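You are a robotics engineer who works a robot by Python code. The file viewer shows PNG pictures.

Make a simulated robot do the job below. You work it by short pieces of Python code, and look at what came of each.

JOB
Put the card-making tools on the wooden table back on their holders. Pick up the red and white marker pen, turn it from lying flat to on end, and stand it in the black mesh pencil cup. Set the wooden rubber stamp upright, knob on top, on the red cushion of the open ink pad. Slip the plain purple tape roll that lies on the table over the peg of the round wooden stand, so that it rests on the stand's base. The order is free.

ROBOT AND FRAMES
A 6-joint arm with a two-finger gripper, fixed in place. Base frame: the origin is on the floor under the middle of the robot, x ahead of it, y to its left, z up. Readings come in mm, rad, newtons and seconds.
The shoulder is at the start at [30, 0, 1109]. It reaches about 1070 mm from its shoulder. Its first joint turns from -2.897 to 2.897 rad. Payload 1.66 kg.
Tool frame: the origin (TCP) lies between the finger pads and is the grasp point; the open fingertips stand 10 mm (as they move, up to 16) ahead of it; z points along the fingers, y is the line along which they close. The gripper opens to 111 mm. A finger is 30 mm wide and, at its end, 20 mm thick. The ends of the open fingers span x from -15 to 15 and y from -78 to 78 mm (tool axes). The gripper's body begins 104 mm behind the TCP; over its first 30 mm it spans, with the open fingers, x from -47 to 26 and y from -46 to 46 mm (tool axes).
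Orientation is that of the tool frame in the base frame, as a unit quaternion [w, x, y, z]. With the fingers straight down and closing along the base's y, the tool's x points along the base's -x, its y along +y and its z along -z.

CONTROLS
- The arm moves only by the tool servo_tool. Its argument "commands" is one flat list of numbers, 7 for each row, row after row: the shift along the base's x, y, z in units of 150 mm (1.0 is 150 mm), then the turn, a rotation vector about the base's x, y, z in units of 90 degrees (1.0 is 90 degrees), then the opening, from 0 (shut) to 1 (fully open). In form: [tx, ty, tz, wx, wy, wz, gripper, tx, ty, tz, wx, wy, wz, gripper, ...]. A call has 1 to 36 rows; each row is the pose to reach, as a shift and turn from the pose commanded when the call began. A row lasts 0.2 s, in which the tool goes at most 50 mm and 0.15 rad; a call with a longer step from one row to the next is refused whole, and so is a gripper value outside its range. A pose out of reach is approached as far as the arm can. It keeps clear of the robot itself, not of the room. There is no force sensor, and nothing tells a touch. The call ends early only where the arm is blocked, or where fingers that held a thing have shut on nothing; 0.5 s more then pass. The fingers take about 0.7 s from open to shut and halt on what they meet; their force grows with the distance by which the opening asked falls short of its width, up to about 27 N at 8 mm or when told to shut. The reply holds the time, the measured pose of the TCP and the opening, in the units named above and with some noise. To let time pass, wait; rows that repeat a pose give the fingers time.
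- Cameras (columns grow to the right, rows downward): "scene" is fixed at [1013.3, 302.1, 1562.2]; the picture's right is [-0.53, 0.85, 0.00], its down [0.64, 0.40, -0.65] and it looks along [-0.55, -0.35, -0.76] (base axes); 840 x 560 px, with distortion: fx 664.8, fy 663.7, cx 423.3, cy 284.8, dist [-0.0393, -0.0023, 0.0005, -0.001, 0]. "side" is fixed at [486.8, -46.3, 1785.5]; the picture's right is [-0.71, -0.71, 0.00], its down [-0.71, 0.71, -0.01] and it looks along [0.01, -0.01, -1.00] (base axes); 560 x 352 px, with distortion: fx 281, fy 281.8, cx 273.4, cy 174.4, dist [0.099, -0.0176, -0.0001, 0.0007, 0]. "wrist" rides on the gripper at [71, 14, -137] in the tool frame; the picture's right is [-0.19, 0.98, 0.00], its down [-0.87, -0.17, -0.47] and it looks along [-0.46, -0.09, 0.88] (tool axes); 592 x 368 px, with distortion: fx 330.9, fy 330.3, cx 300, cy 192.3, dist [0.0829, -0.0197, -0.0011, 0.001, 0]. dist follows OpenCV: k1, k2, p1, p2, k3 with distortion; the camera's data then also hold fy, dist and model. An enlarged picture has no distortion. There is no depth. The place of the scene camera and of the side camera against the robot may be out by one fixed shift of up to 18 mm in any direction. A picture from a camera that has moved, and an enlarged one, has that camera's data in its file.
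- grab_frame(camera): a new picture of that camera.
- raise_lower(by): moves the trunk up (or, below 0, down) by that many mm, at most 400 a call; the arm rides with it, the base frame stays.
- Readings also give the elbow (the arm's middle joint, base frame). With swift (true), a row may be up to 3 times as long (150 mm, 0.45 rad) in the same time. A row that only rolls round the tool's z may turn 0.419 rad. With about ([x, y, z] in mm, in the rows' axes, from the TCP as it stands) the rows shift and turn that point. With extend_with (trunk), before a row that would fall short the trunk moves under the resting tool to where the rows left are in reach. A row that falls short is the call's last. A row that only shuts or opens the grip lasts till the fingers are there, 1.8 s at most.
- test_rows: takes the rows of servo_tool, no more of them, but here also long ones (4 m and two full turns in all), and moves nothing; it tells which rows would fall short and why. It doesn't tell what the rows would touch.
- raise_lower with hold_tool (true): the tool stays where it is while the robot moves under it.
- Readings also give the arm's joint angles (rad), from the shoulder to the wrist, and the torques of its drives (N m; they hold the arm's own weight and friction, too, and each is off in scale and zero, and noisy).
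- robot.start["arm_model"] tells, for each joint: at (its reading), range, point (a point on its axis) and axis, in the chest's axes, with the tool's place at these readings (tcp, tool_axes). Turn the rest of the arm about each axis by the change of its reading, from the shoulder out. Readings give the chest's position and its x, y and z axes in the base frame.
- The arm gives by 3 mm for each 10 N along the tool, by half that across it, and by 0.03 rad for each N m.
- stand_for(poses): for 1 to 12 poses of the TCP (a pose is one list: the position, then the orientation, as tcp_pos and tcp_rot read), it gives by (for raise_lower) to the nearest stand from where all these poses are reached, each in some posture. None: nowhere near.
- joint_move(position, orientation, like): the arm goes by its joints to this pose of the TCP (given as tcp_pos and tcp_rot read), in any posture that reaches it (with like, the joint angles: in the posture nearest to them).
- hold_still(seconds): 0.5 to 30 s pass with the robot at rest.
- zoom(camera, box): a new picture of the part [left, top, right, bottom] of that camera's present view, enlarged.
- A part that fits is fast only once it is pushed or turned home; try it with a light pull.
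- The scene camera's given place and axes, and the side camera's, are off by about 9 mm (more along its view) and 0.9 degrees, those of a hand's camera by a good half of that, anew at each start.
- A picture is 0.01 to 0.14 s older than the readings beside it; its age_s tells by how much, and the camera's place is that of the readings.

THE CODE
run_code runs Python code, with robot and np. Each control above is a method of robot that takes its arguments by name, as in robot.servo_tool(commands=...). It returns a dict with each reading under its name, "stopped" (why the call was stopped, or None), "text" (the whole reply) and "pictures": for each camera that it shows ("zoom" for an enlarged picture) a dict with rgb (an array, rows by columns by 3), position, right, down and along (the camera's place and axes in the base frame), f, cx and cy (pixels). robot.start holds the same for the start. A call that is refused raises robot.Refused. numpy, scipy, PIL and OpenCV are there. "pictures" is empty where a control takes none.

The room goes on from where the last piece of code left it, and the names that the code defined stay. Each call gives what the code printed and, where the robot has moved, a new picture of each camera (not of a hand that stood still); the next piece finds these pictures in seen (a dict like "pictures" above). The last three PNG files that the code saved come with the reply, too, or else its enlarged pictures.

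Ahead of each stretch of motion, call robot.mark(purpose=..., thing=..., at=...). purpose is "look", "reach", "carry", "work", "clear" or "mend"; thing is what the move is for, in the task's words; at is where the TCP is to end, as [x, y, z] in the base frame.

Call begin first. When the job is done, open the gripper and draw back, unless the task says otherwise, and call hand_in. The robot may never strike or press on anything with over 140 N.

Request:
begin()

```text
The code runs in /workdir/runs/start0.
time: 0.0
tcp_pos: [386.4, 301.6, 1124.1]
tcp_rot: [0.0, 0.0, 1.0, 0.0]
opening: 110.6
joint angles: [-0.702, 0.103, 0.0, 1.887, 0.0, 1.571, 0.702]
joint torques: [-0.73, -11.5, -0.41, -11.91, 0.22, 0.01, -0.06]
elbow: [56.7, 22.5, 1482.6]
trunk travel left (down, up): [-106.0, 484.0]
chest position: [0.7, 1.1, 1109.1]
chest axes: [[1.0, 0.0002, 0.0], [-0.0002, 1.0, 0.0], [0.0, 0.0, 1.0]]
at 0 s; pictures: scene, wrist, side
```

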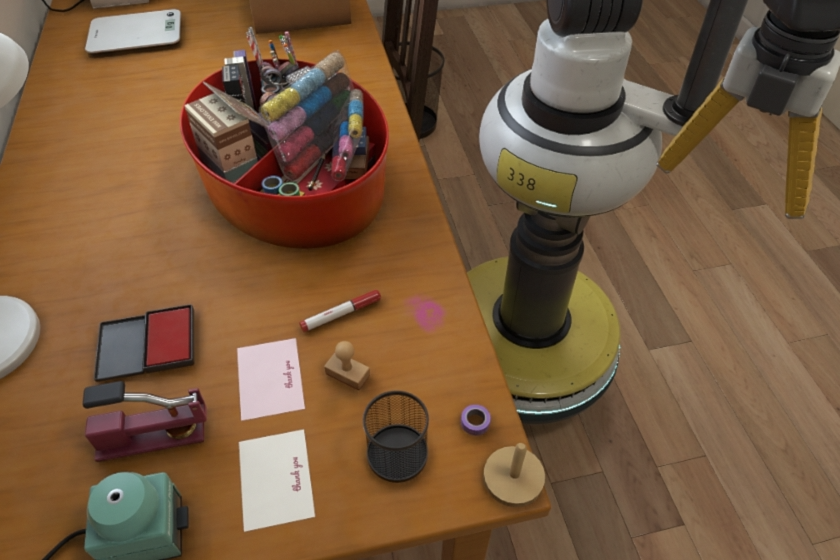

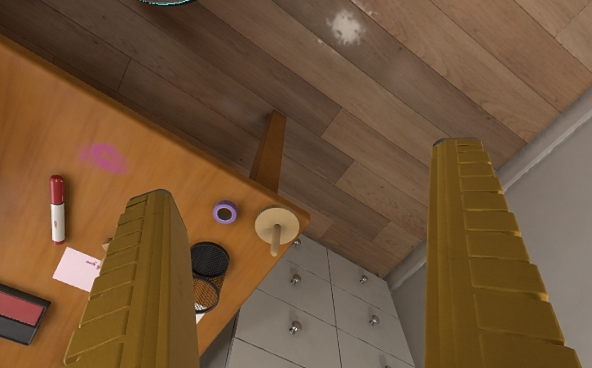

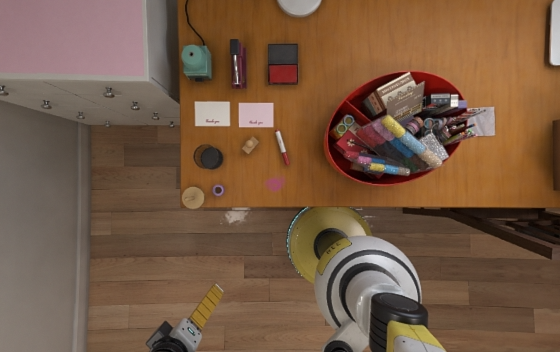

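```python
print(robot.start.keys())
for k,v in robot.start.items():
    if k!='pictures': print(k,v)
for c,p in robot.start['pictures'].items():
    print(c,{k:(v if k!='rgb' else v.shape) for k,v in p.items()})
from PIL import Image
z1=robot.zoom(camera='scene',box=[280,260,580,520])
print({k:(v if k!='rgb' else v.shape) for k,v in z1['pictures']['zoom'].items()})
z2=robot.zoom(camera='side',box=[170,100,310,220])
z3=robot.zoom(camera='wrist',box=[0,140,330,350])
```

```text
dict_keys(['stopped', 'text', 'time', 'tcp_pos', 'tcp_rot', 'opening', 'joint angles', 'joint torques', 'elbow', 'trunk travel left (down, up)', 'chest position', 'chest axes', 'pictures', 'arm_model'])
stopped None
text time: 0.0
tcp_pos: [386.4, 301.6, 1124.1]
tcp_rot: [0.0, 0.0, 1.0, 0.0]
opening: 110.6
joint angles: [-0.702, 0.103, 0.0, 1.887, 0.0, 1.571, 0.702]
joint torques: [-0.73, -11.5, -0.41, -11.91, 0.22, 0.01, -0.06]
elbow: [56.7, 22.5, 1482.6]
trunk travel left (down, up): [-106.0, 484.0]
chest position: [0.7, 1.1, 1109.1]
chest axes: [[1.0, 0.0002, 0.0], [-0.0002, 1.0, 0.0], [0.0, 0.0, 1.0]]
time 0.0
tcp_pos [386.4, 301.6, 1124.1]
tcp_rot [0.0, 0.0, 1.0, 0.0]
opening 110.6
joint angles [-0.702, 0.103, 0.0, 1.887, 0.0, 1.571, 0.702]
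joint torques [-0.73, -11.5, -0.41, -11.91, 0.22, 0.01, -0.06]
elbow [56.7, 22.5, 1482.6]
trunk travel left (down, up) [-106.0, 484.0]
chest position [0.7, 1.1, 1109.1]
chest axes [[1.0, 0.0002, 0.0], [-0.0002, 1.0, 0.0], [0.0, 0.0, 1.0]]
arm_model {'at': [-0.70197, 0.10332, 0.0, 1.886, 0.0, 1.5708, 0.7018], 'range': [[-2.86234, 2.86234], [-0.90757, 1.46608], [0.0, 0.0], [0.48869, 2.9147], [-2.86234, 2.86234], [-2.00713, 2.00713], [-3.00197, 3.00197]], 'point': [[30.0, 0.0, -167.5], [30.0, 0.0, 0.0], [38.8, 7.5, 111.7], [59.5, 24.9, 372.4], [310.4, 237.1, 265.3], [386.7, 301.7, 265.3], [386.7, 301.7, 200.3]], 'axis': [[0.0, 0.0, -1.0], [0.0, 0.0, 0.0], [0.0, 0.0, 0.0], [0.0, 0.0, 0.0], [0.7636, 0.6458, 0.0], [-0.6457, 0.7636, -0.0001], [0.0, 0.0, -1.0]], 'slides': [False, False, False, False, False, False, False], 'tcp': [386.7, 301.7, 15.4], 'tool_axes': [[-1.0, -0.0002, 0.0], [-0.0002, 1.0, 0.0], [0.0, 0.0, -1.0]]}
scene {'position': array([1013.3,  302.1, 1562.2]), 'right': array([-0.5326,  0.8464,  0.    ]), 'down': array([ 0.6431,  0.4047, -0.6501]), 'along': array([-0.5502, -0.3462, -0.7599]), 'f': 664.8, 'cx': 423.3, 'cy': 284.8, 'fy': 663.7, 'dist': array([-0.0393, -0.0023,  0.0005, -0.001 ,  0.    ]), 'model': 'radial', 'age_s': 0.119, 'rgb': (560, 840, 3)}
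wrist {'position': array([ 314. ,  314.4, 1261. ]), 'right': array([0.1891, 0.982 , 0.    ]), 'down': array([ 0.8655, -0.1667,  0.4723]), 'along': array([ 0.4637, -0.0893, -0.8814]), 'f': 330.9, 'cx': 300.0, 'cy': 192.3, 'fy': 330.3, 'dist': array([ 0.0829, -0.0197, -0.0011,  0.001 ,  0.    ]), 'model': 'radial', 'age_s': 0.024, 'rgb': (368, 592, 3)}
side {'position': array([ 486.8,  -46.3, 1785.5]), 'right': array([-0.707 , -0.7072,  0.0039]), 'down': array([-0.7072,  0.7069, -0.0122]), 'along': array([ 0.0059, -0.0113, -0.9999]), 'f': 281.0, 'cx': 273.4, 'cy': 174.4, 'fy': 281.8, 'dist': array([ 0.099 , -0.0176, -0.0001,  0.0007,  0.    ]), 'model': 'radial', 'age_s': 0.09, 'rgb': (352, 560, 3)}
{'position': array([1013.3,  302.1, 1562.2]), 'right': array([-0.5326,  0.8464,  0.    ]), 'down': array([ 0.6431,  0.4047, -0.6501]), 'along': array([-0.5502, -0.3462, -0.7599]), 'f': 1431.0, 'cx': 405.0, 'cy': 53.5, 'age_s': 0.119, 'rgb': (564, 840, 3)}
at 0 s; pictures: 002_zoom.png, 003_zoom.png, 004_zoom.png
```

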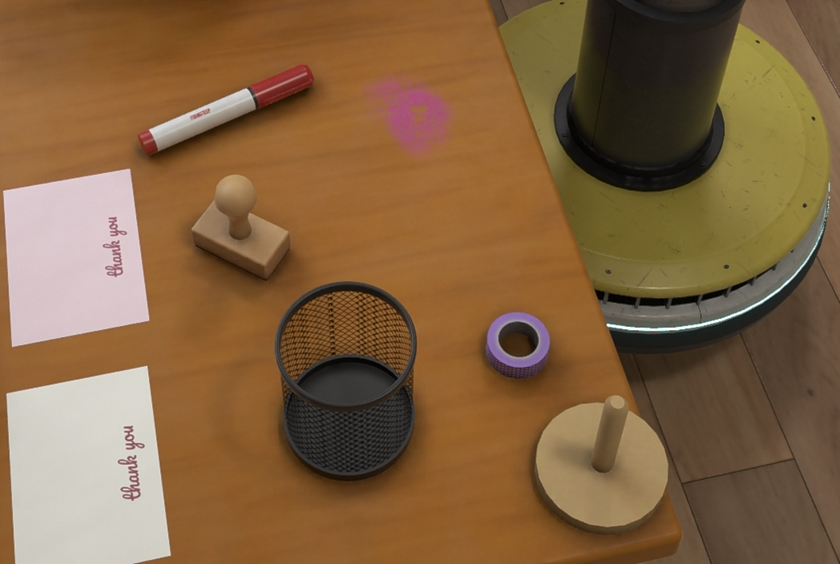

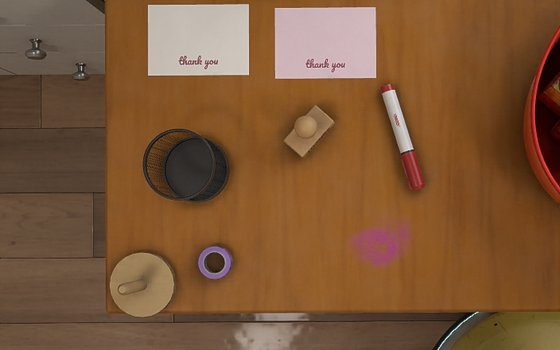

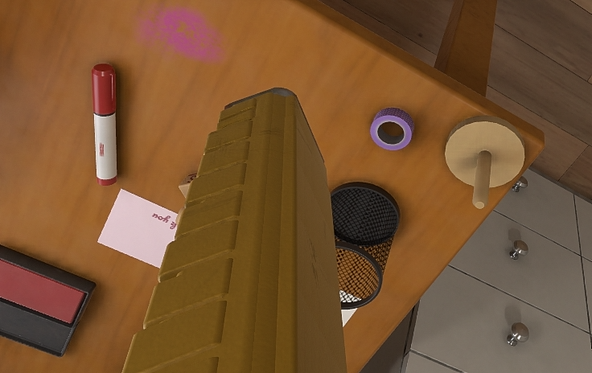

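```python
import cv2, pickle
from scipy.spatial.transform import Rotation as Rot
from scipy.optimize import least_squares
Z={}
def zoom(name,cam,box,save=True):
    p=robot.zoom(camera=cam,box=box)['pictures']['zoom']
    p['cam']=cam
    Z[name]=p
    if save: Image.fromarray(p['rgb']).save(name+'.png')
    return p
def ray(p,u,v):
    f=p['f'];fy=p.get('fy',f)
    if 'dist' in p and p['dist'] is not None:
        K=np.array([[f,0,p['cx']],[0,fy,p['cy']],[0,0,1]])
        x,y=cv2.undistortPoints(np.array([[[u,v]]],float),K,np.array(p['dist'])).ravel()
    else:
        x=(u-p['cx'])/f;y=(v-p['cy'])/fy
    d=np.array(p['along'])+x*np.array(p['right'])+y*np.array(p['down'])
    return np.array(p['position'],float),d/np.linalg.norm(d)
def proj(p,X):
    X=np.atleast_2d(np.array(X,float))-np.array(p['position'])
    c=np.stack([X@np.array(p['right']),X@np.array(p['down']),X@np.array(p['along'])],1)
    f=p['f'];fy=p.get('fy',f)
    K=np.array([[f,0,p['cx']],[0,fy,p['cy']],[0,0,1]])
    d=np.array(p['dist']) if p.get('dist') is not None else np.zeros(5)
    return cv2.projectPoints(c,np.zeros(3),np.zeros(3),K,d)[0].reshape(-1,2)
def onz(p,u,v,z):
    o,d=ray(p,u,v);return o+d*(z-o[2])/d[2]
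def tri(*obs):
    A=np.zeros((3,3));b=np.zeros(3);rs=[]
    for p,u,v in obs:
        o,d=ray(p,u,v);M=np.eye(3)-np.outer(d,d);A+=M;b+=M@o;rs.append((o,M))
    X=np.linalg.solve(A,b)
    return X,[round(float(np.linalg.norm(M@(X-o))),1) for o,M in rs]
Z['s0']=z1['pictures']['zoom'];Z['d0']=z2['pictures']['zoom'];Z['w0']=z3['pictures']['zoom']
np.set_printoptions(precision=1,suppress=True)
pts={'pinkTR':((130,169),(376,78),(120,188)),'pinkBR':((149,321),(275,78),None),'pinkTL':((3.5,190),(376,7),(97,241)),
'whiteTR':((147.5,366),(249,75),None),'whiteBR':((171,555),(148,75),None),'whiteTL':((7,393),(249,4),None),
'peg':((616,403),(121,290),(479,205)),'tape':((518,338),(214,263),(391,133)),'knob':((235,195),(305,126),None)}
for k,v in pts.items():
    obs=[(Z[n],*q) for n,q in zip(['s0','d0','w0'],v) if q]
    print(k,tri(*obs[:2]),tri(*obs), tri(obs[0],obs[2]) if len(obs)>2 else '')
zoom('s_tape','scene',[440,390,570,520]);zoom('s_pen','scene',[280,275,400,400]);zoom('s_pad','scene',[80,290,215,395])
```

```text
pinkTR (array([ 615.6, -179.4,  744.1]), [2.1, 2.1]) (array([ 614.9, -180.3,  747.8]), [4.3, 1.6, 4.4]) (array([ 613.9, -180. ,  747.7]), [4.2, 4.2])
pinkBR (array([705. , -89.4, 747.7]), [1.8, 1.8]) (array([705. , -89.4, 747.7]), [1.8, 1.8]) 
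pinkTL (array([ 678. , -241.7,  746.6]), [3.1, 3.1]) (array([ 677.1, -242.4,  749.2]), [4.5, 2.6, 3.7]) (array([ 675.7, -241.2,  749.6]), [3.8, 3.8])
whiteTR (array([730.8, -69.3, 748.4]), [1.5, 1.5]) (array([730.8, -69.3, 748.4]), [1.5, 1.5]) 
whiteBR (array([819.1,  20. , 752.4]), [1.3, 1.3]) (array([819.1,  20. , 752.4]), [1.3, 1.3]) 
whiteTL (array([ 792.9, -131.5,  750.1]), [2.4, 2.4]) (array([ 792.9, -131.5,  750.1]), [2.4, 2.4]) 
peg (array([640.3, 207.1, 838. ]), [1.9, 1.9]) (array([640.3, 207.7, 837.2]), [2.4, 1.6, 1.0]) (array([641. , 206.9, 836.4]), [1.6, 1.6])
tape (array([594.7, 123.9, 761.8]), [1.0, 1.0]) (array([594.7, 124.1, 761.4]), [1.2, 0.8, 0.5]) (array([595. , 123.6, 761. ]), [0.8, 0.8])
knob (array([626.9, -71.7, 808.1]), [1.9, 1.9]) (array([626.9, -71.7, 808.1]), [1.9, 1.9])
at 0 s; pictures: s_tape.png, s_pen.png, s_pad.png
```

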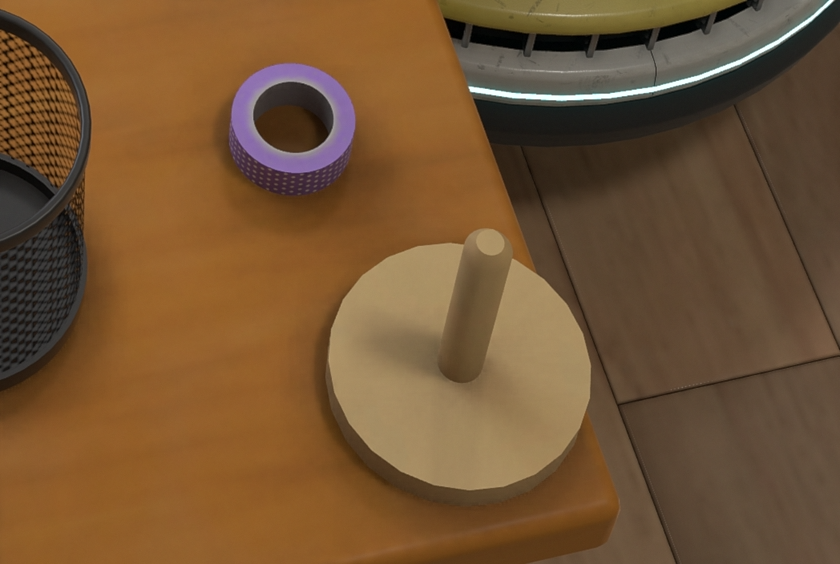

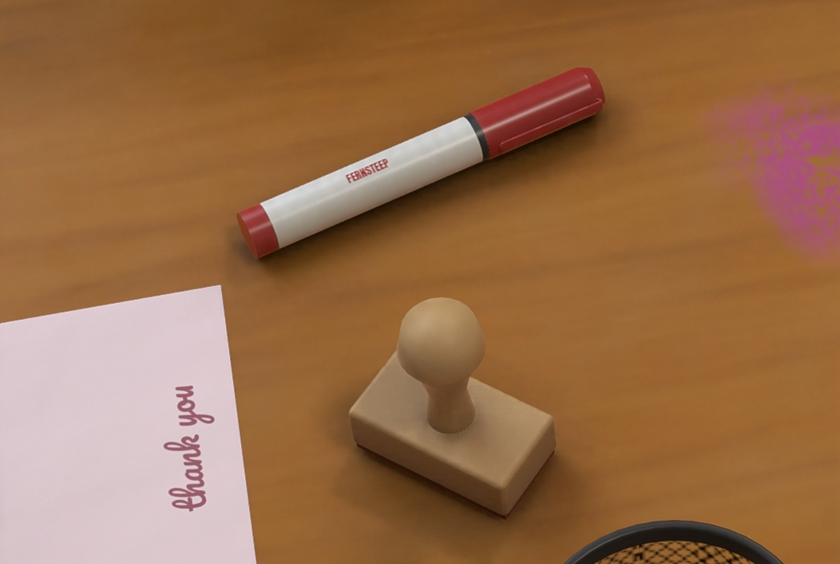

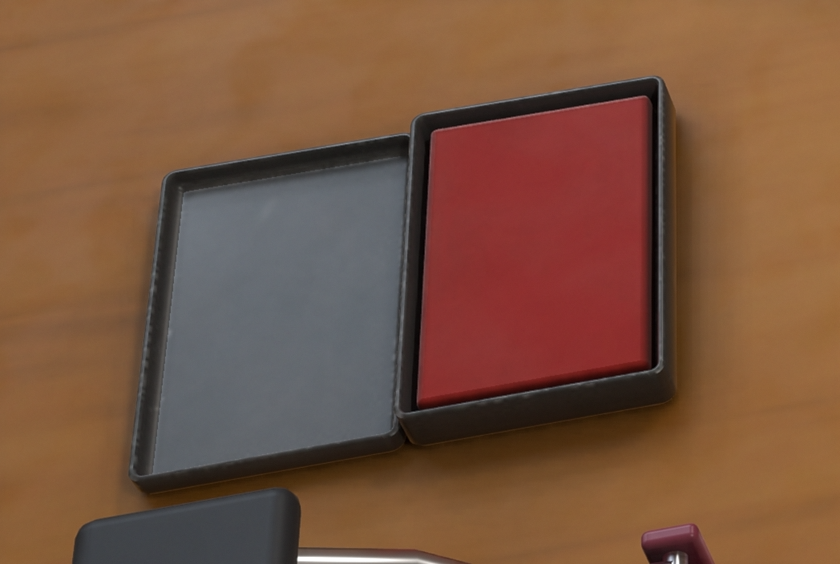

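```python
zoom('d_tape','side',[175,140,245,215]);zoom('d_pen','side',[230,120,305,172]);zoom('d_pad','side',[245,35,325,92])
```

```text
at 0 s; pictures: d_tape.png, d_pen.png, d_pad.png
```

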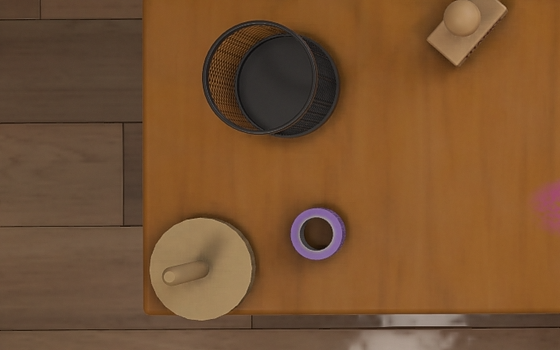

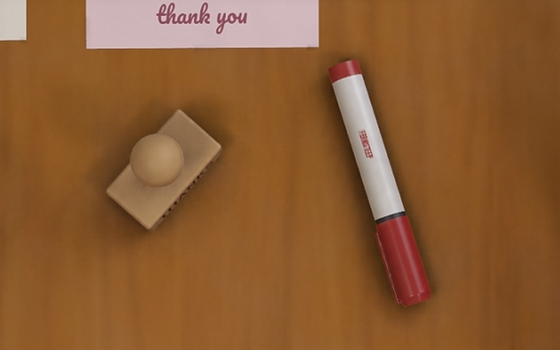

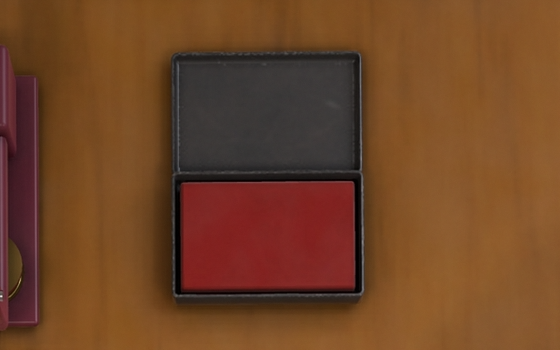

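```python
zoom('w_tape','wrist',[180,190,320,320]);zoom('w_pen','wrist',[0,165,130,350]);zoom('s_cup','scene',[340,380,460,490])
```

```text
at 0 s; pictures: w_tape.png, w_pen.png, s_cup.png
```

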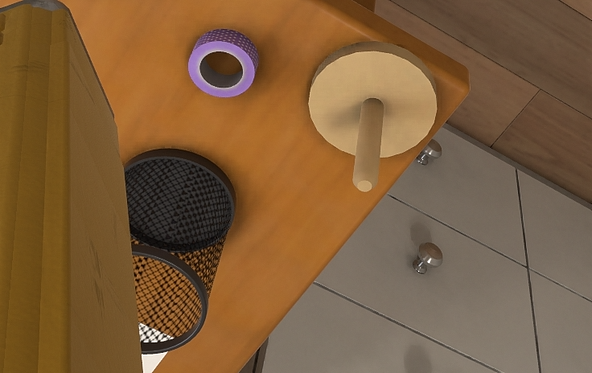

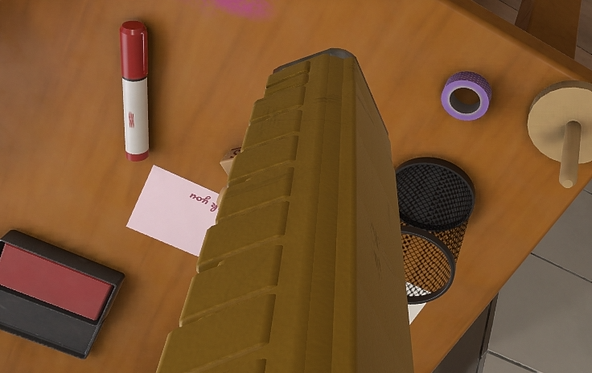

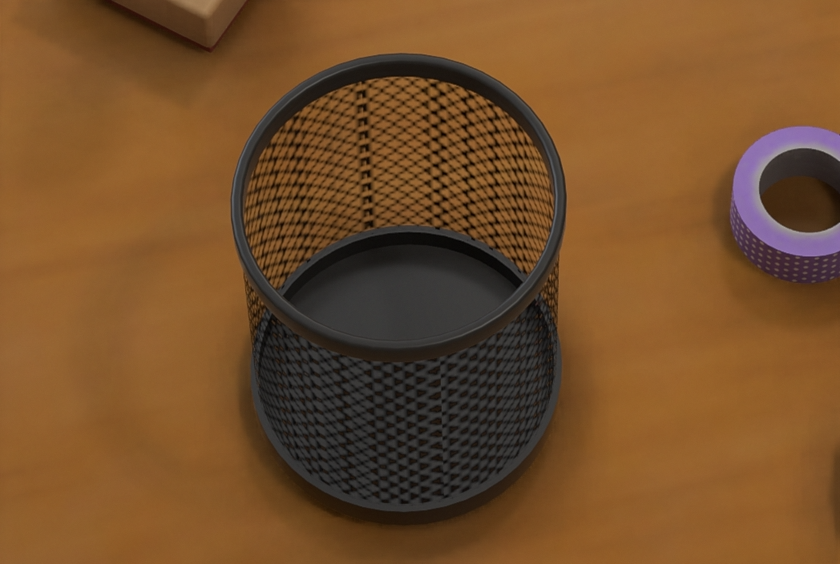

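```python
def T(name,*o):
    X,r=tri(*[(Z[n],u,v) for n,u,v in o]);print(name,X,r);return X
pegtop=T('pegtop',('s_tape',490,242),('d_tape',169.5,277),('w_tape',364.5,186))
pegbase=T('pegbase',('s_tape',460,365),('d_tape',200.5,269),('w_tape',372.5,104))
tape=T('tape',('s_tape',293,117.5),('d_tape',316.5,234),('w_tape',221,69))
cup=T('cup',('s_cup',398.5,203),('d_tape',259.5,77.5))
penA=T('pen tail',('s_pen',247,236),('d_pen',342,63),('w_pen',137.5,155))
penB=T('pen cap end',('s_pen',594,89),('d_pen',415,302),('w_pen',133.5,25))
knob=T('knob',('s_pen',441.5,341),('d_pen',157,160))
st=[T('st',('s_pen',349,412),('d_pen',179,109)),T('st',('s_pen',503,488),('d_pen',106,191)),T('st',('s_pen',554,418),('d_pen',150,230))]
pad=[T('pad',('s_pad',432,130),('d_pad',354,182)),T('pad',('s_pad',649,96),('d_pad',355,290),('w_pen',6,243)),T('pad',('s_pad',648,359),('d_pad',182,290),('w_pen',113,286)),T('pad',('s_pad',419,399),('d_pad',182,183),('w_pen',95,320))]
print('pad c',np.mean(pad,0),np.linalg.norm(pad[0]-pad[1]),np.linalg.norm(pad[1]-pad[2]))
print('stamp',np.linalg.norm(st[0]-st[1]),np.linalg.norm(st[1]-st[2]),(st[0]+st[2])/2)
print('pen',np.linalg.norm(penA-penB))
def size(n,X,px): p=Z[n];return px*((X-p['position'])@p['along'])/p['f']
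print('tape OD',size('s_tape',tape,124),'ID',size('s_tape',tape,80),'peg',size('s_tape',pegbase,44),size('s_tape',pegtop,49),'top',size('s_tape',pegtop,29),'base',size('s_tape',pegbase,262))
print('cup',size('s_cup',cup,335),size('s_cup',cup,308),'knob',size('s_pen',knob,88),'neck',size('s_pen',knob,42),'pen',size('s_pen',penA,50))
# heights
for z in range(740,765,2): print(z,proj(Z['s_pen'],[*st[1][:2],z]))
```

```text
pegtop [639.9 207.6 837.3] [1.8, 1.1, 1.7]
pegbase [639.5 207.4 757.1] [1.8, 0.6, 1.4]
tape [594.8 123.8 760.1] [0.7, 0.8, 0.2]
cup [693.3  60.9 843. ] [0.4, 0.4]
pen tail [ 598.5 -181.6  755.5] [4.5, 2.3, 3.9]
pen cap end [ 479.8 -119.7  752.3] [3.7, 1.4, 4.7]
knob [625.9 -71.8 806.1] [1.7, 1.7]
st [ 642.7 -100.5  765.4] [1.8, 1.8]
st [639.5 -42.1 765.6] [1.3, 1.3]
st [608.5 -44.3 763.4] [1.0, 1.0]
pad [ 709.3 -393.   759.5] [4.2, 4.2]
pad [ 665.  -349.8  763.2] [6.2, 2.7, 4.8]
pad [ 734.2 -278.8  766.3] [4.6, 2.8, 2.5]
pad [ 776.4 -322.6  765.9] [5.0, 3.5, 3.5]
pad c [ 721.3 -336.1  763.7] 61.96194561149649 99.18120631474287
stamp 58.485387313782816 31.132665127326437 [625.6 -72.4 764.4]
pen 133.92177731012478
tape OD 39.28329009183158 ID 25.344058123762313 peg 13.146673475862867 13.587007251286183 top 8.041290005863251 base 78.28246478809253
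cup 79.86530585099528 73.42840060330313 knob 26.99581841322059 neck 12.8843678790371 pen 16.8701920957415
740 [[504.9 531.5]]
742 [[504.4 528.2]]
744 [[503.9 524.9]]
746 [[503.5 521.5]]
748 [[503.  518.2]]
750 [[502.5 514.8]]
752 [[502.  511.5]]
754 [[501.6 508.1]]
756 [[501.1 504.7]]
758 [[500.6 501.3]]
760 [[500.1 497.9]]
762 [[499.7 494.4]]
764 [[499.2 491. ]]
at 0 s; pictures: none, as the robot has not moved
```

```python
zoom('s_grip','scene',[640,20,840,230]);zoom('d_grip','side',[135,272,245,350]);zoom('w_all','wrist',[0,0,592,368])
```

```text
at 0 s; pictures: s_grip.png, d_grip.png, w_all.png
```

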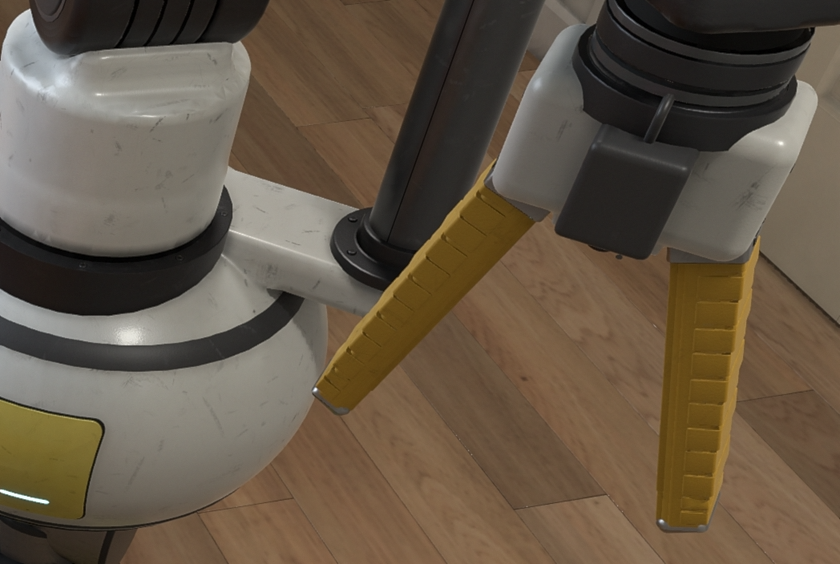

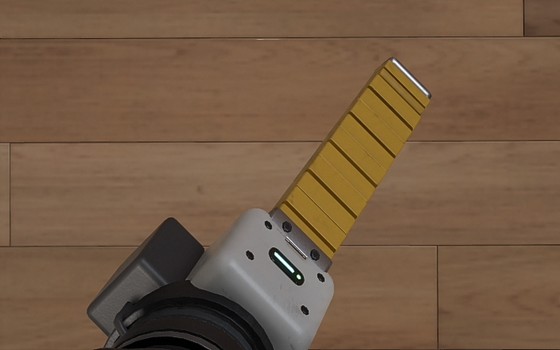

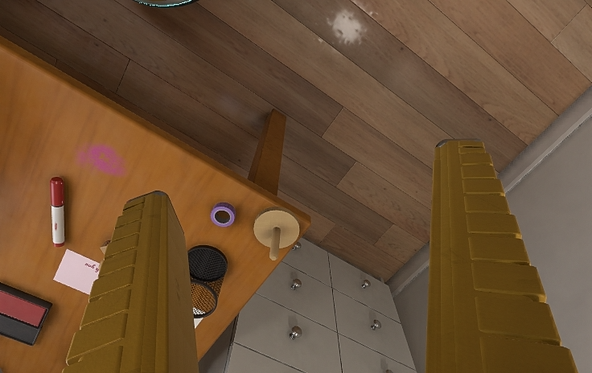

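```python
P0=np.array(robot.start['tcp_pos'])
def onx(p,u,v,x):
    o,d=ray(p,u,v);return o+d*(x-o[0])/d[0]
for q in [(657,522),(669,263),(707,526),(745,263),(349,410),(533,219),(315,390),(487,180)]:
    print('scene',q,onx(Z['s_grip'],*q,401.4)-P0)
for q in [(434,148),(427,368),(481,143),(162,194),(166,368),(127,202)]:
    print('wrist',q,onx(Z['w_all'],*q,371.4)-P0)
for q in [(183,228),(198,368)]:
    print('wrist far',q,onx(Z['w_all'],*q,401.4)-P0)
for q in [(392,58),(431,97)]:
    print('side',q,onz(Z['d_grip'],*q,1124.1-6)-P0)
```

```text
scene (657, 522) [ 15.   52.8 -24.1]
scene (669, 263) [15.  14.6 80.4]
scene (707, 526) [ 15.   68.8 -18.1]
scene (745, 263) [15.  36.2 88.5]
scene (349, 410) [ 15.  -69.9 -22.7]
scene (533, 219) [ 15.  -32.7  81.4]
scene (315, 390) [ 15.  -85.4 -19. ]
scene (487, 180) [ 15.  -52.3  90.6]
wrist (434, 148) [-15.   56.    7.9]
wrist (427, 368) [-15.  24.  99.]
wrist (481, 143) [-15.   72.8  10.9]
wrist (162, 194) [-15.  -59.2   6. ]
wrist (166, 368) [-15.  -25.9  92.4]
wrist (127, 202) [-15.  -74.5   7.9]
wrist far (183, 228) [ 15.  -66.9 -13.8]
wrist far (198, 368) [ 15.  -35.4  70.6]
side (392, 58) [ 21.  -81.8  -6. ]
side (431, 97) [ -6.9 -81.9  -6. ]
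at 0 s; pictures: none, as the robot has not moved
```

```python
from scipy.spatial.transform import Slerp
from scipy.ndimage import gaussian_filter1d
def q2R(q): return Rot.from_quat([q[1],q[2],q[3],q[0]])
def R2q(R): q=R.as_quat();return [q[3],q[0],q[1],q[2]]
RD=q2R([0,0,1,0])
def ori(yaw,tilt=0):
    # tilt>0: fingers lean outward along the yaw direction
    return Rot.from_euler('z',yaw,degrees=True)*Rot.from_euler('y',-tilt,degrees=True)*RD
cmd={'p':P0.copy(),'R':RD,'g':1.0}
def plan(wps,v=42,w=0.13,blend=18,start=None,ramp=2.0):
    s=start or cmd
    P=[np.array(s['p'],float)];Rs=[s['R']];G=[s['g']]
    for p,R,g in wps:
        P.append(np.array(p,float));Rs.append(Rs[-1] if R is None else R);G.append(G[-1] if g is None else g)
    t=[0]
    for i in range(1,len(P)):
        t.append(t[-1]+max(np.linalg.norm(P[i]-P[i-1])/v,(Rs[i]*Rs[i-1].inv()).magnitude()/w,1e-3))
    t=np.array(t);N=1000;tt=np.linspace(0,t[-1],N)
    X=np.stack([np.interp(tt,t,np.array(P)[:,k]) for k in range(3)],1)-P[0]
    W=(Slerp(t,Rot.concatenate(Rs))(tt)*Rs[0].inv()).as_rotvec()
    A=np.hstack([X,W])
    if len(wps)>1 and blend>0:
        sig=blend/v/t[-1]*N
        E=np.vstack([2*A[0]-A[:0:-1],A,2*A[-1]-A[-2::-1]])
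        A=gaussian_filter1d(E,sig,axis=0)[N-1:2*N-1]
    n=max(2,int(np.ceil(t[-1]+ramp)));r=min(ramp,n/2)
    u=np.linspace(0,n,2001);vel=np.minimum(1,np.minimum(u,n-u)/r);c=np.cumsum(vel);c=c/c[-1]*t[-1]
    ts=np.interp(np.arange(1,n+1),u,c)
    rows=[]
    for x in ts:
        a=np.array([np.interp(x,tt,A[:,k]) for k in range(6)])
        rows.append([*(a[:3]/150),*(a[3:]/(np.pi/2)),float(np.clip(np.interp(x,t,G),0,1))])
    return rows,{'p':P[-1],'R':Rs[-1],'g':G[-1]}
def flat(rows): return [float(x) for r in rows for x in r]
last={}
def show(r):
    print('stopped',r['stopped'],'t',r['time'],'pos',r['tcp_pos'],'cmd',cmd['p'],'rot err deg',np.degrees((q2R(r['tcp_rot'])*cmd['R'].inv()).as_rotvec()),'open',r['opening'])
    print(' q',r['joint angles'],'tau',r['joint torques'],'chest',r['chest position'])
def go(wps,**k):
    rows,end=plan(wps,**k)
    assert len(rows)<=36,len(rows)
    r=robot.servo_tool(commands=flat(rows));cmd.update(end);last.clear();last.update(r);show(r)
    if r['stopped']: print(r['text'])
    return r
def grip(g,n=1):
    r=robot.servo_tool(commands=[0,0,0,0,0,0,float(g)]*n);cmd['g']=g;last.clear();last.update(r);show(r);return r
def test(poses):
    rows=[[*((np.array(p)-cmd['p'])/150),*((R*cmd['R'].inv()).as_rotvec()/(np.pi/2)),1] for p,R in poses]
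    print(robot.test_rows(commands=flat(rows))['text'])
test([((595,124,850),ori(20)),((595,124,764),ori(20)),((640,207,870),ori(20)),((640,207,774),ori(20)),((640,207,890),ori(20)),((626,-72,890),ori(3)),((626,-72,806),ori(3)),((721,-336,860),ori(-44)),((721,-336,820),ori(-44)),((580,-172,860),ori(-27.5,-15)),((580,-172,766),ori(-27.5,-15)),((600,-150,900),ori(-20,10)),((693,61,980),ori(5,75)),((693,61,865),ori(5,75))])
```

```text
would fall short: row 13, 14 (row 13: joint 3 at its end (1 is at the shoulder); short by 12.0 mm and 0.07 rad; no clear posture reaches the last pose from here; it does with the tool turned by [-0.122, 0.367, -0.349] rad about the base axes; with extend_with the robot looks for a place from which the rows are in reach)
at 0 s; pictures: scene, wrist, side
```

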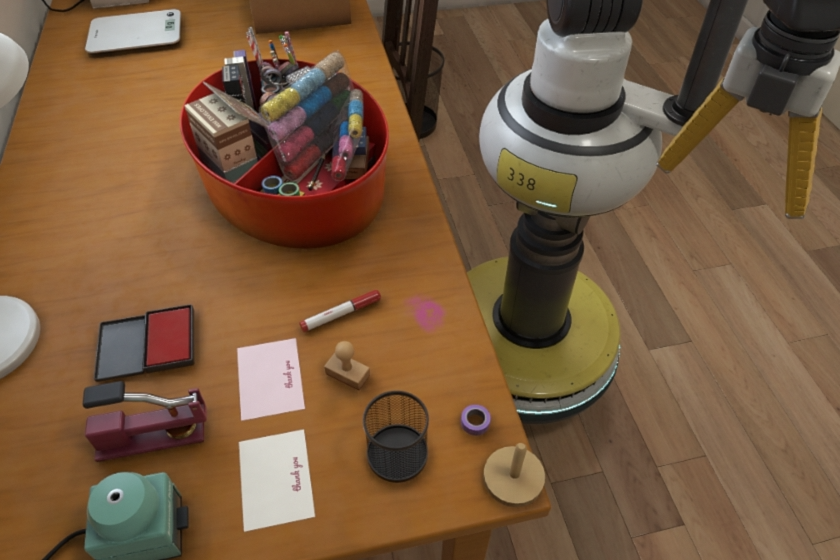

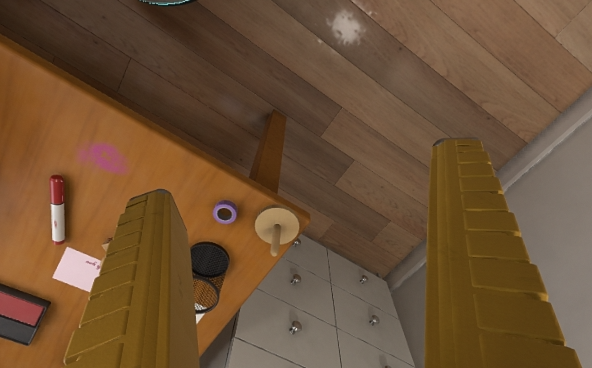

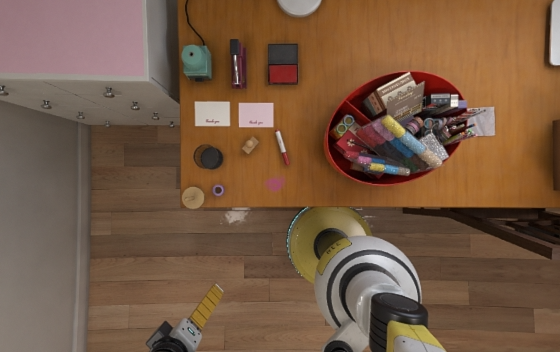

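```python
test([((580,-172,860),ori(-27.5,-15)),((580,-172,766),ori(-27.5,-15)),((600,-150,900),ori(-20,10)),((693,61,980),ori(60,72)),((693,61,860),ori(60,72))])
robot.mark(purpose='reach',thing='purple tape roll',at=[595,124,765])
r=go([((580,137,910),ori(20),0.62),((595,124,825),ori(20),0.6)])
print(r['pictures'].keys())
Z['w1']=r['pictures']['wrist']
print(proj(Z['w1'],[tape,pegtop,pegbase,cup]))
zoom('w1_all','wrist',[0,0,592,368]);zoom('s1','scene',[380,260,620,520])
```

```text
every row is in reach
stopped None t 3.0 pos [595.6, 123.5, 824.9] cmd [595. 124. 825.] rot err deg [-0.   0.1 -0.1] open 66.8
 q [-0.216, 0.845, 0.0, 2.527, 0.0, 1.573, -0.133] tau [-0.82, -20.2, 0.37, -8.41, 0.2, 0.05, 0.05] chest [0.7, 1.1, 1109.1]
dict_keys([])
Traceback (most recent call last):
  File "code9", line 5, in <module>
    Z['w1']=r['pictures']['wrist']
            ~~~~~~~~~~~~~^^^^^^^^^
KeyError: 'wrist'
at 3 s; pictures: scene, wrist, side
```

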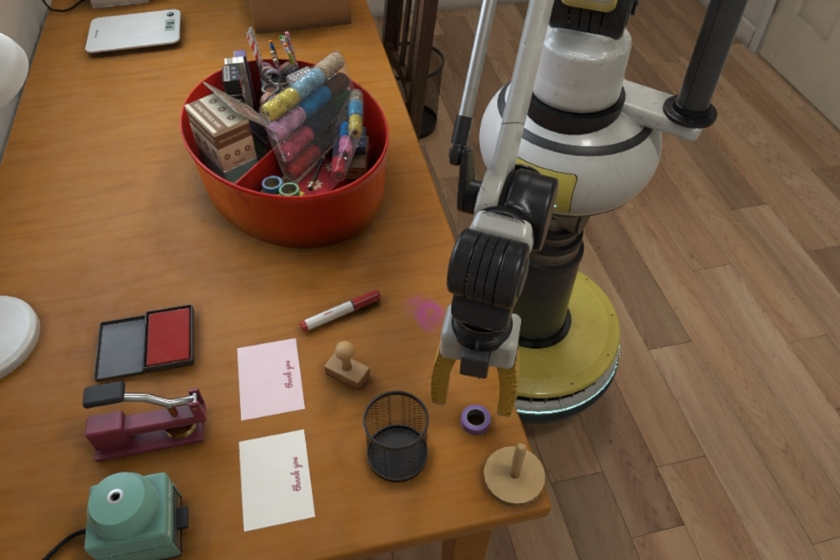

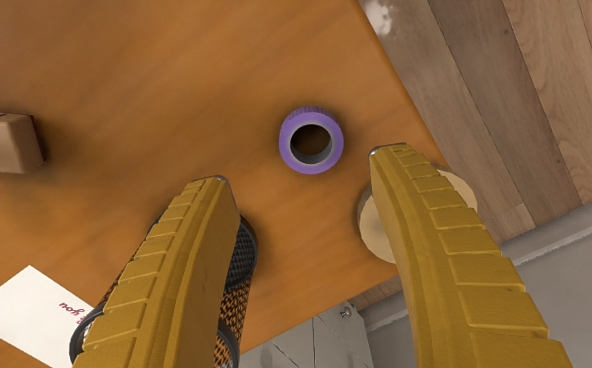

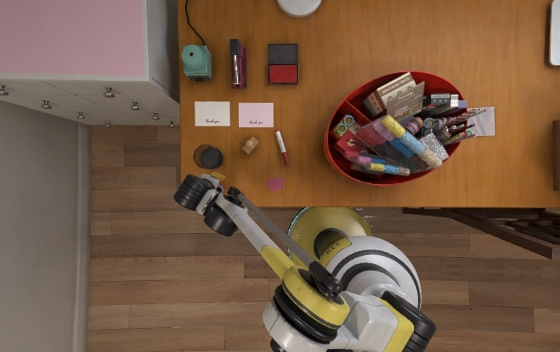

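```python
Z['w1']=seen['wrist']
print(proj(Z['w1'],[tape,pegtop,pegbase,cup]))
pose1=dict(last)
zoom('w1z','wrist',[170,90,430,250]);zoom('s1','scene',[415,355,535,445]);zoom('d1','side',[180,160,260,215])
for n in ['w1z','s1','d1']:
    print(n,proj(Z[n],[cmd['p']+cmd['R'].apply(v) for v in [(15,33,14),(-15,33,14),(15,-33,14),(-15,-33,14)]]))
```

```text
[[299.2 144.3]
 [448.6 303.1]
 [403.5 217.3]
 [153.1 353.1]]
w1z [[436.9 115.4]
 [451.2 240.6]
 [130.1 172. ]
 [167.9 288.6]]
s1 [[609.  236.5]
 [589.6 360.4]
 [299.1 179.6]
 [273.1 300.9]]
d1 [[246.7 261.7]
 [196.5 238.3]
 [298.5 151.2]
 [248.3 127.8]]
at 3 s; pictures: w1z.png, s1.png, d1.png
```

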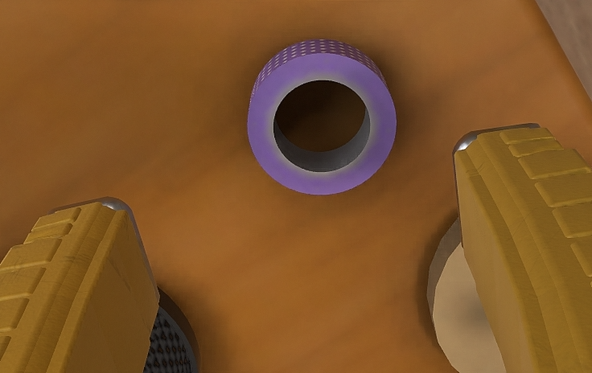

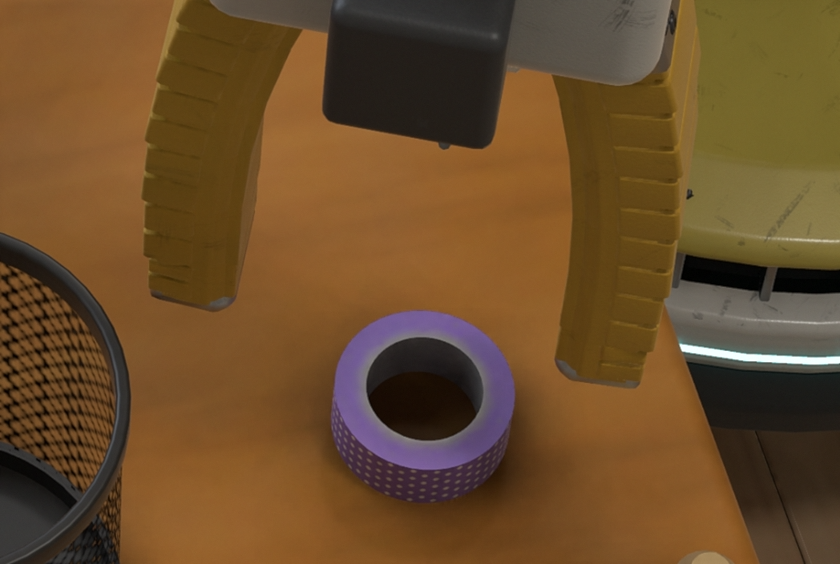

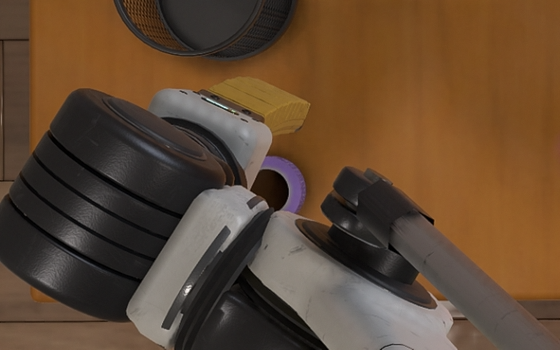

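```python
for n in Z: Z[n]['cam']={'s':'scene','d':'side','w':'wrist'}[n[0]]
CI={'scene':0,'side':1,'wrist':2}
E=np.zeros((3,6))
def corr(p,Ee=None):
    e=(E if Ee is None else Ee)[CI[p['cam']]]
    M=np.stack([p['right'],p['down'],p['along']],1)
    M2=M@Rot.from_rotvec(np.radians(e[3:])).as_matrix()
    q=dict(p);q['position']=p['position']+M@e[:3];q['right'],q['down'],q['along']=M2.T
    return q
OBS={
'pegtop':[('s_tape',490,242),('d_tape',169.5,277),('w_tape',364.5,186)],
'pegbase':[('s_tape',460,365),('d_tape',200.5,269),('w_tape',372.5,104)],
'tape':[('s_tape',293,117.5),('d_tape',316.5,234),('w_tape',221,69),('w1z',322,126.5)],
'cup':[('s_cup',398.5,203),('d_tape',259.5,77.5)],
'penA':[('s_pen',247,236),('d_pen',342,63),('w_pen',137.5,155)],
'penB':[('s_pen',594,89),('d_pen',415,302),('w_pen',133.5,25)],
'knob':[('s_pen',441.5,341),('d_pen',157,160)],
'st0':[('s_pen',349,412),('d_pen',179,109)],'st1':[('s_pen',503,488),('d_pen',106,191),('w1',23,172)],'st2':[('s_pen',554,418),('d_pen',150,230),('w1',9,122)],
'pad0':[('s_pad',432,130),('d_pad',354,182)],'pad1':[('s_pad',649,96),('d_pad',355,290),('w_pen',6,243)],'pad2':[('s_pad',648,359),('d_pad',182,290),('w_pen',113,286)],'pad3':[('s_pad',419,399),('d_pad',182,183),('w_pen',95,320)],
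'c0':[('s0',130,169),('d0',376,78),('w0',120,188)],'c1':[('s0',149,321),('d0',275,78)],'c2':[('s0',3.5,190),('d0',376,7),('w0',97,241)],
'c3':[('s0',147.5,366),('d0',249,75),('w1',29,264.5)],'c4':[('s0',171,555),('d0',148,75)],'c5':[('s0',7,393),('d0',249,4)]}
# tool points: (picture,u,v,pose,tool point,sigma mm)
pa=(P0,RD);pb=(np.array([595.3,123.8,825]),ori(20))
TOOL=[('w1z',452,135,pb,(14,33,15),1.2),('w1z',127,195,pb,(14,-33,15),1.2),('w1z',160,302,pb,(-14,-33,15),1.5),('w1z',463,250,pb,(-14,33,15),1.5),
('s1',232,312,pb,(-14,-33,15),1.2),('s1',555,376,pb,(-14,33,15),1.2),
('s_grip',657,530,pa,(-14,58,10),2),('s_grip',347,417,pa,(-14,-58,10),2),('w_all',434,141,pa,(14,58,10),2),('w_all',165,190,pa,(14,-58,10),2),
('d_grip',392,58,pa,(-14,-76,4),2),('d_grip',431,97,pa,(14,-76,4),2)]
def BA(verbose=True):
    global E,PT,ZT
    names=list(OBS)
    X0=np.array([tri(*[(corr(Z[n]),u,v) for n,u,v in OBS[k]])[0] for k in names])
    def perp(p,u,v,X):
        o,d=ray(p,u,v);e=(X-o)-d*((X-o)@d);return np.array([e@p['right'],e@p['down']])
    def res(x,rep=False):
        Ee=x[:18].reshape(3,6);zt=x[18];X=dict(zip(names,x[19:].reshape(-1,3)));C={};r=[]
        def c(n):
            if n not in C:C[n]=corr(Z[n],Ee)
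            return C[n]
        r+=list((Ee/np.array([[7,7,10,.55,.55,.55]]*2+[[3,3,4,.3,.3,.3]])).ravel())
        for k in names:
            s=1.3 if k[:3] in('pen','pad','st0','st1','st2') else 0.5
            ee=[perp(c(n),u,v,X[k]) for n,u,v in OBS[k]]
            if rep:print(k,X[k],[round(float(np.linalg.norm(e)),1) for e in ee])
            for e in ee:r+=list(e/s)
            if k[0]=='c' and k[1].isdigit(): r.append((X[k][2]-zt)/0.2)
        r+=list((X['pegtop']-X['pegbase'])[:2]/0.2)
        for n,u,v,(p,R),t,s in TOOL:
            e=perp(c(n),u,v,p+R.apply(t));r+=list(e/s)
            if rep:print(n,t,e)
        return np.array(r)
    s=least_squares(res,np.r_[E.ravel(),748,X0.ravel()])
    E=s.x[:18].reshape(3,6);ZT=s.x[18];PT=dict(zip(names,s.x[19:].reshape(-1,3)))
    sd=np.sqrt(np.diag(np.linalg.inv(s.jac.T@s.jac)))
    print(E,'table',ZT,'sd',sd[18:28],'cost',s.cost)
    if verbose:res(s.x,True)
BA()
```

```text
[[  4.3  -2.1 -16.1   0.2   0.1  -0.5]
 [  1.2   5.6   0.6  -0.1  -0.1   0.1]
 [ -1.5  -4.2   5.5   0.    0.3  -0.1]] table 747.8601062770673 sd [1.5 0.7 0.6 1.2 0.7 0.6 1.4 0.6 0.6 1.3] cost 21.57229280025847
pegtop [633.2 212.9 838.9] [0.1, 0.1, 0.1]
pegbase [633.2 212.9 759.4] [0.3, 0.1, 0.3]
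tape [588.7 129.6 763.5] [0.2, 0.4, 0.1, 0.3]
cup [687.8  65.7 843.7] [0.1, 0.1]
penA [ 594.1 -176.2  755.9] [0.4, 0.5, 0.2]
penB [ 475.4 -113.3  756.1] [0.4, 0.4, 0.2]
knob [620.6 -67.4 809.3] [0.1, 0.1]
st0 [637.4 -96.  767.8] [0.0, 0.0]
st1 [633.8 -37.5 767.2] [0.2, 0.4, 0.3]
st2 [603.  -39.3 766.3] [0.4, 0.2, 0.6]
pad0 [ 705.4 -390.   760.3] [0.1, 0.1]
pad1 [ 661.9 -346.   760.9] [0.4, 0.8, 0.7]
pad2 [ 731.1 -275.1  763.6] [0.4, 0.8, 1.4]
pad3 [ 773.9 -319.4  761.9] [0.4, 0.2, 0.4]
c0 [ 610.5 -174.9  747.9] [0.3, 0.3, 0.5]
c1 [700.  -85.1 747.9] [0.1, 0.1]
c2 [ 673.3 -237.8  747.8] [0.1, 0.2, 0.4]
c3 [725.9 -64.9 747.8] [0.2, 0.1, 0.1]
c4 [815.   24.8 747.9] [0.3, 0.3]
c5 [ 788.9 -127.8  747.9] [0.1, 0.1]
w1z (14, 33, 15) [-1.5  0.2]
w1z (14, -33, 15) [ 0.4 -0.5]
w1z (-14, -33, 15) [1.  0.3]
w1z (-14, 33, 15) [-1.4  1.1]
s1 (-14, -33, 15) [0.7 0.6]
s1 (-14, 33, 15) [-2.1  0. ]
s_grip (-14, 58, 10) [-2.3 -2.4]
s_grip (-14, -58, 10) [4.8 1.3]
w_all (14, 58, 10) [-1.1  0.8]
w_all (14, -58, 10) [ 3.6 -1.1]
d_grip (-14, -76, 4) [0.5 2.3]
d_grip (14, -76, 4) [0.7 2.4]
at 3 s; pictures: none, as the robot has not moved
```

```python
robot.mark(purpose='reach',thing='purple tape roll',at=[588.7,129.6,766.5])
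r=go([((588.7,129.6,790),None,None),((588.7,129.6,766.5),None,None)],v=25,blend=8)
zoom('w2z','wrist',[170,110,430,270]);zoom('s2','scene',[415,375,535,465]);pc=(cmd['p'].copy(),cmd['R'])
for n in ['w2z','s2']:
    print(n,proj(corr(Z[n]),[cmd['p']+cmd['R'].apply(v) for v in [(14,33,15),(-14,33,15),(14,-33,15),(-14,-33,15)]]+[PT['tape']]))
```

```text
stopped None t 4.5 pos [588.6, 130.7, 766.8] cmd [588.7 129.6 766.5] rot err deg [-0.   0.1 -0.1] open 66.8
 q [-0.229, 0.969, 0.0, 2.644, 0.0, 1.573, -0.12] tau [-0.58, -20.32, -0.27, -6.58, 0.23, 0.04, 0.03] chest [0.7, 1.1, 1109.1]
w2z [[447.6  98. ]
 [459.6 214.9]
 [135.9 153.3]
 [170.7 262.3]
 [302.  212.3]]
s2 [[576.5 264.9]
 [558.5 374.8]
 [288.2 208.3]
 [264.8 316. ]
 [424.9 263.6]]
at 4 s; pictures: scene, wrist, side, w2z.png, s2.png
```

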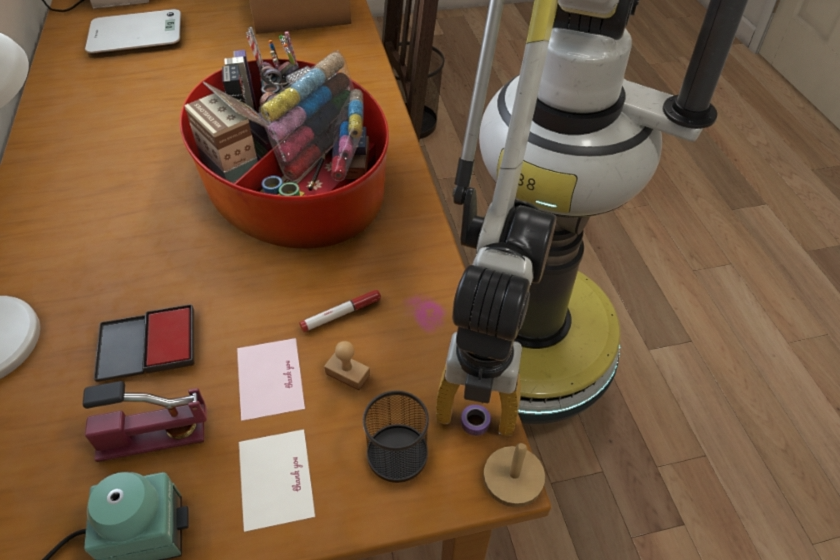

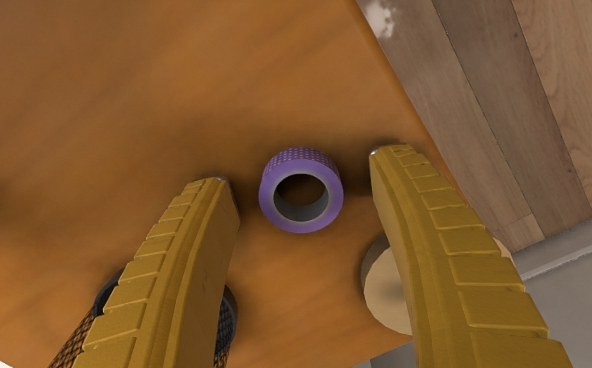

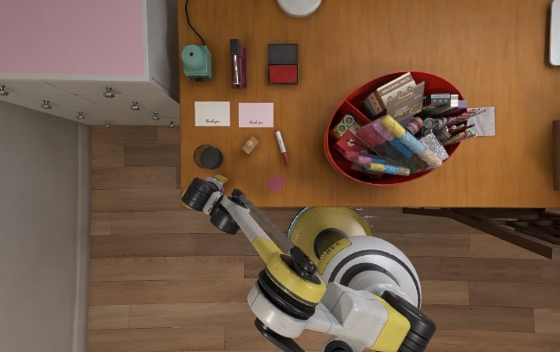

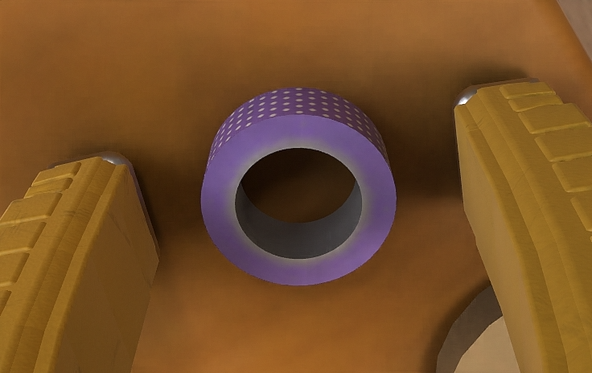

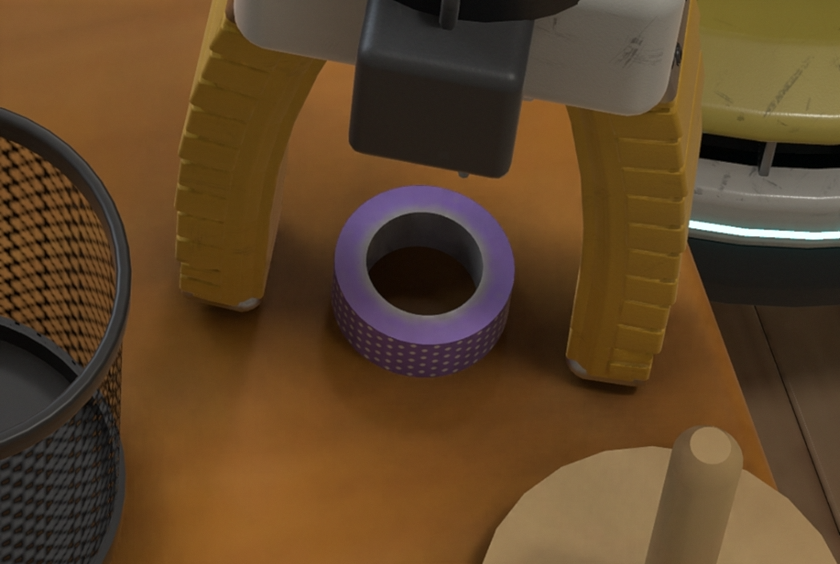

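```python
OBS['tape'].append(('w2z',298.5,201.5))
r=grip(0.25)
zoom('w3z','wrist',[170,110,430,270]);zoom('s3','scene',[415,375,535,465])
```

```text
stopped None t 5.2 pos [588.5, 129.4, 766.9] cmd [588.7 129.6 766.5] rot err deg [-0.   0.1 -0.1] open 36.0
 q [-0.229, 0.967, 0.0, 2.642, 0.0, 1.573, -0.12] tau [-0.97, -20.0, -0.2, -6.67, 0.14, 0.0, 0.01] chest [0.6, 1.1, 1109.1]
at 5 s; pictures: scene, wrist, side, w3z.png, s3.png
```

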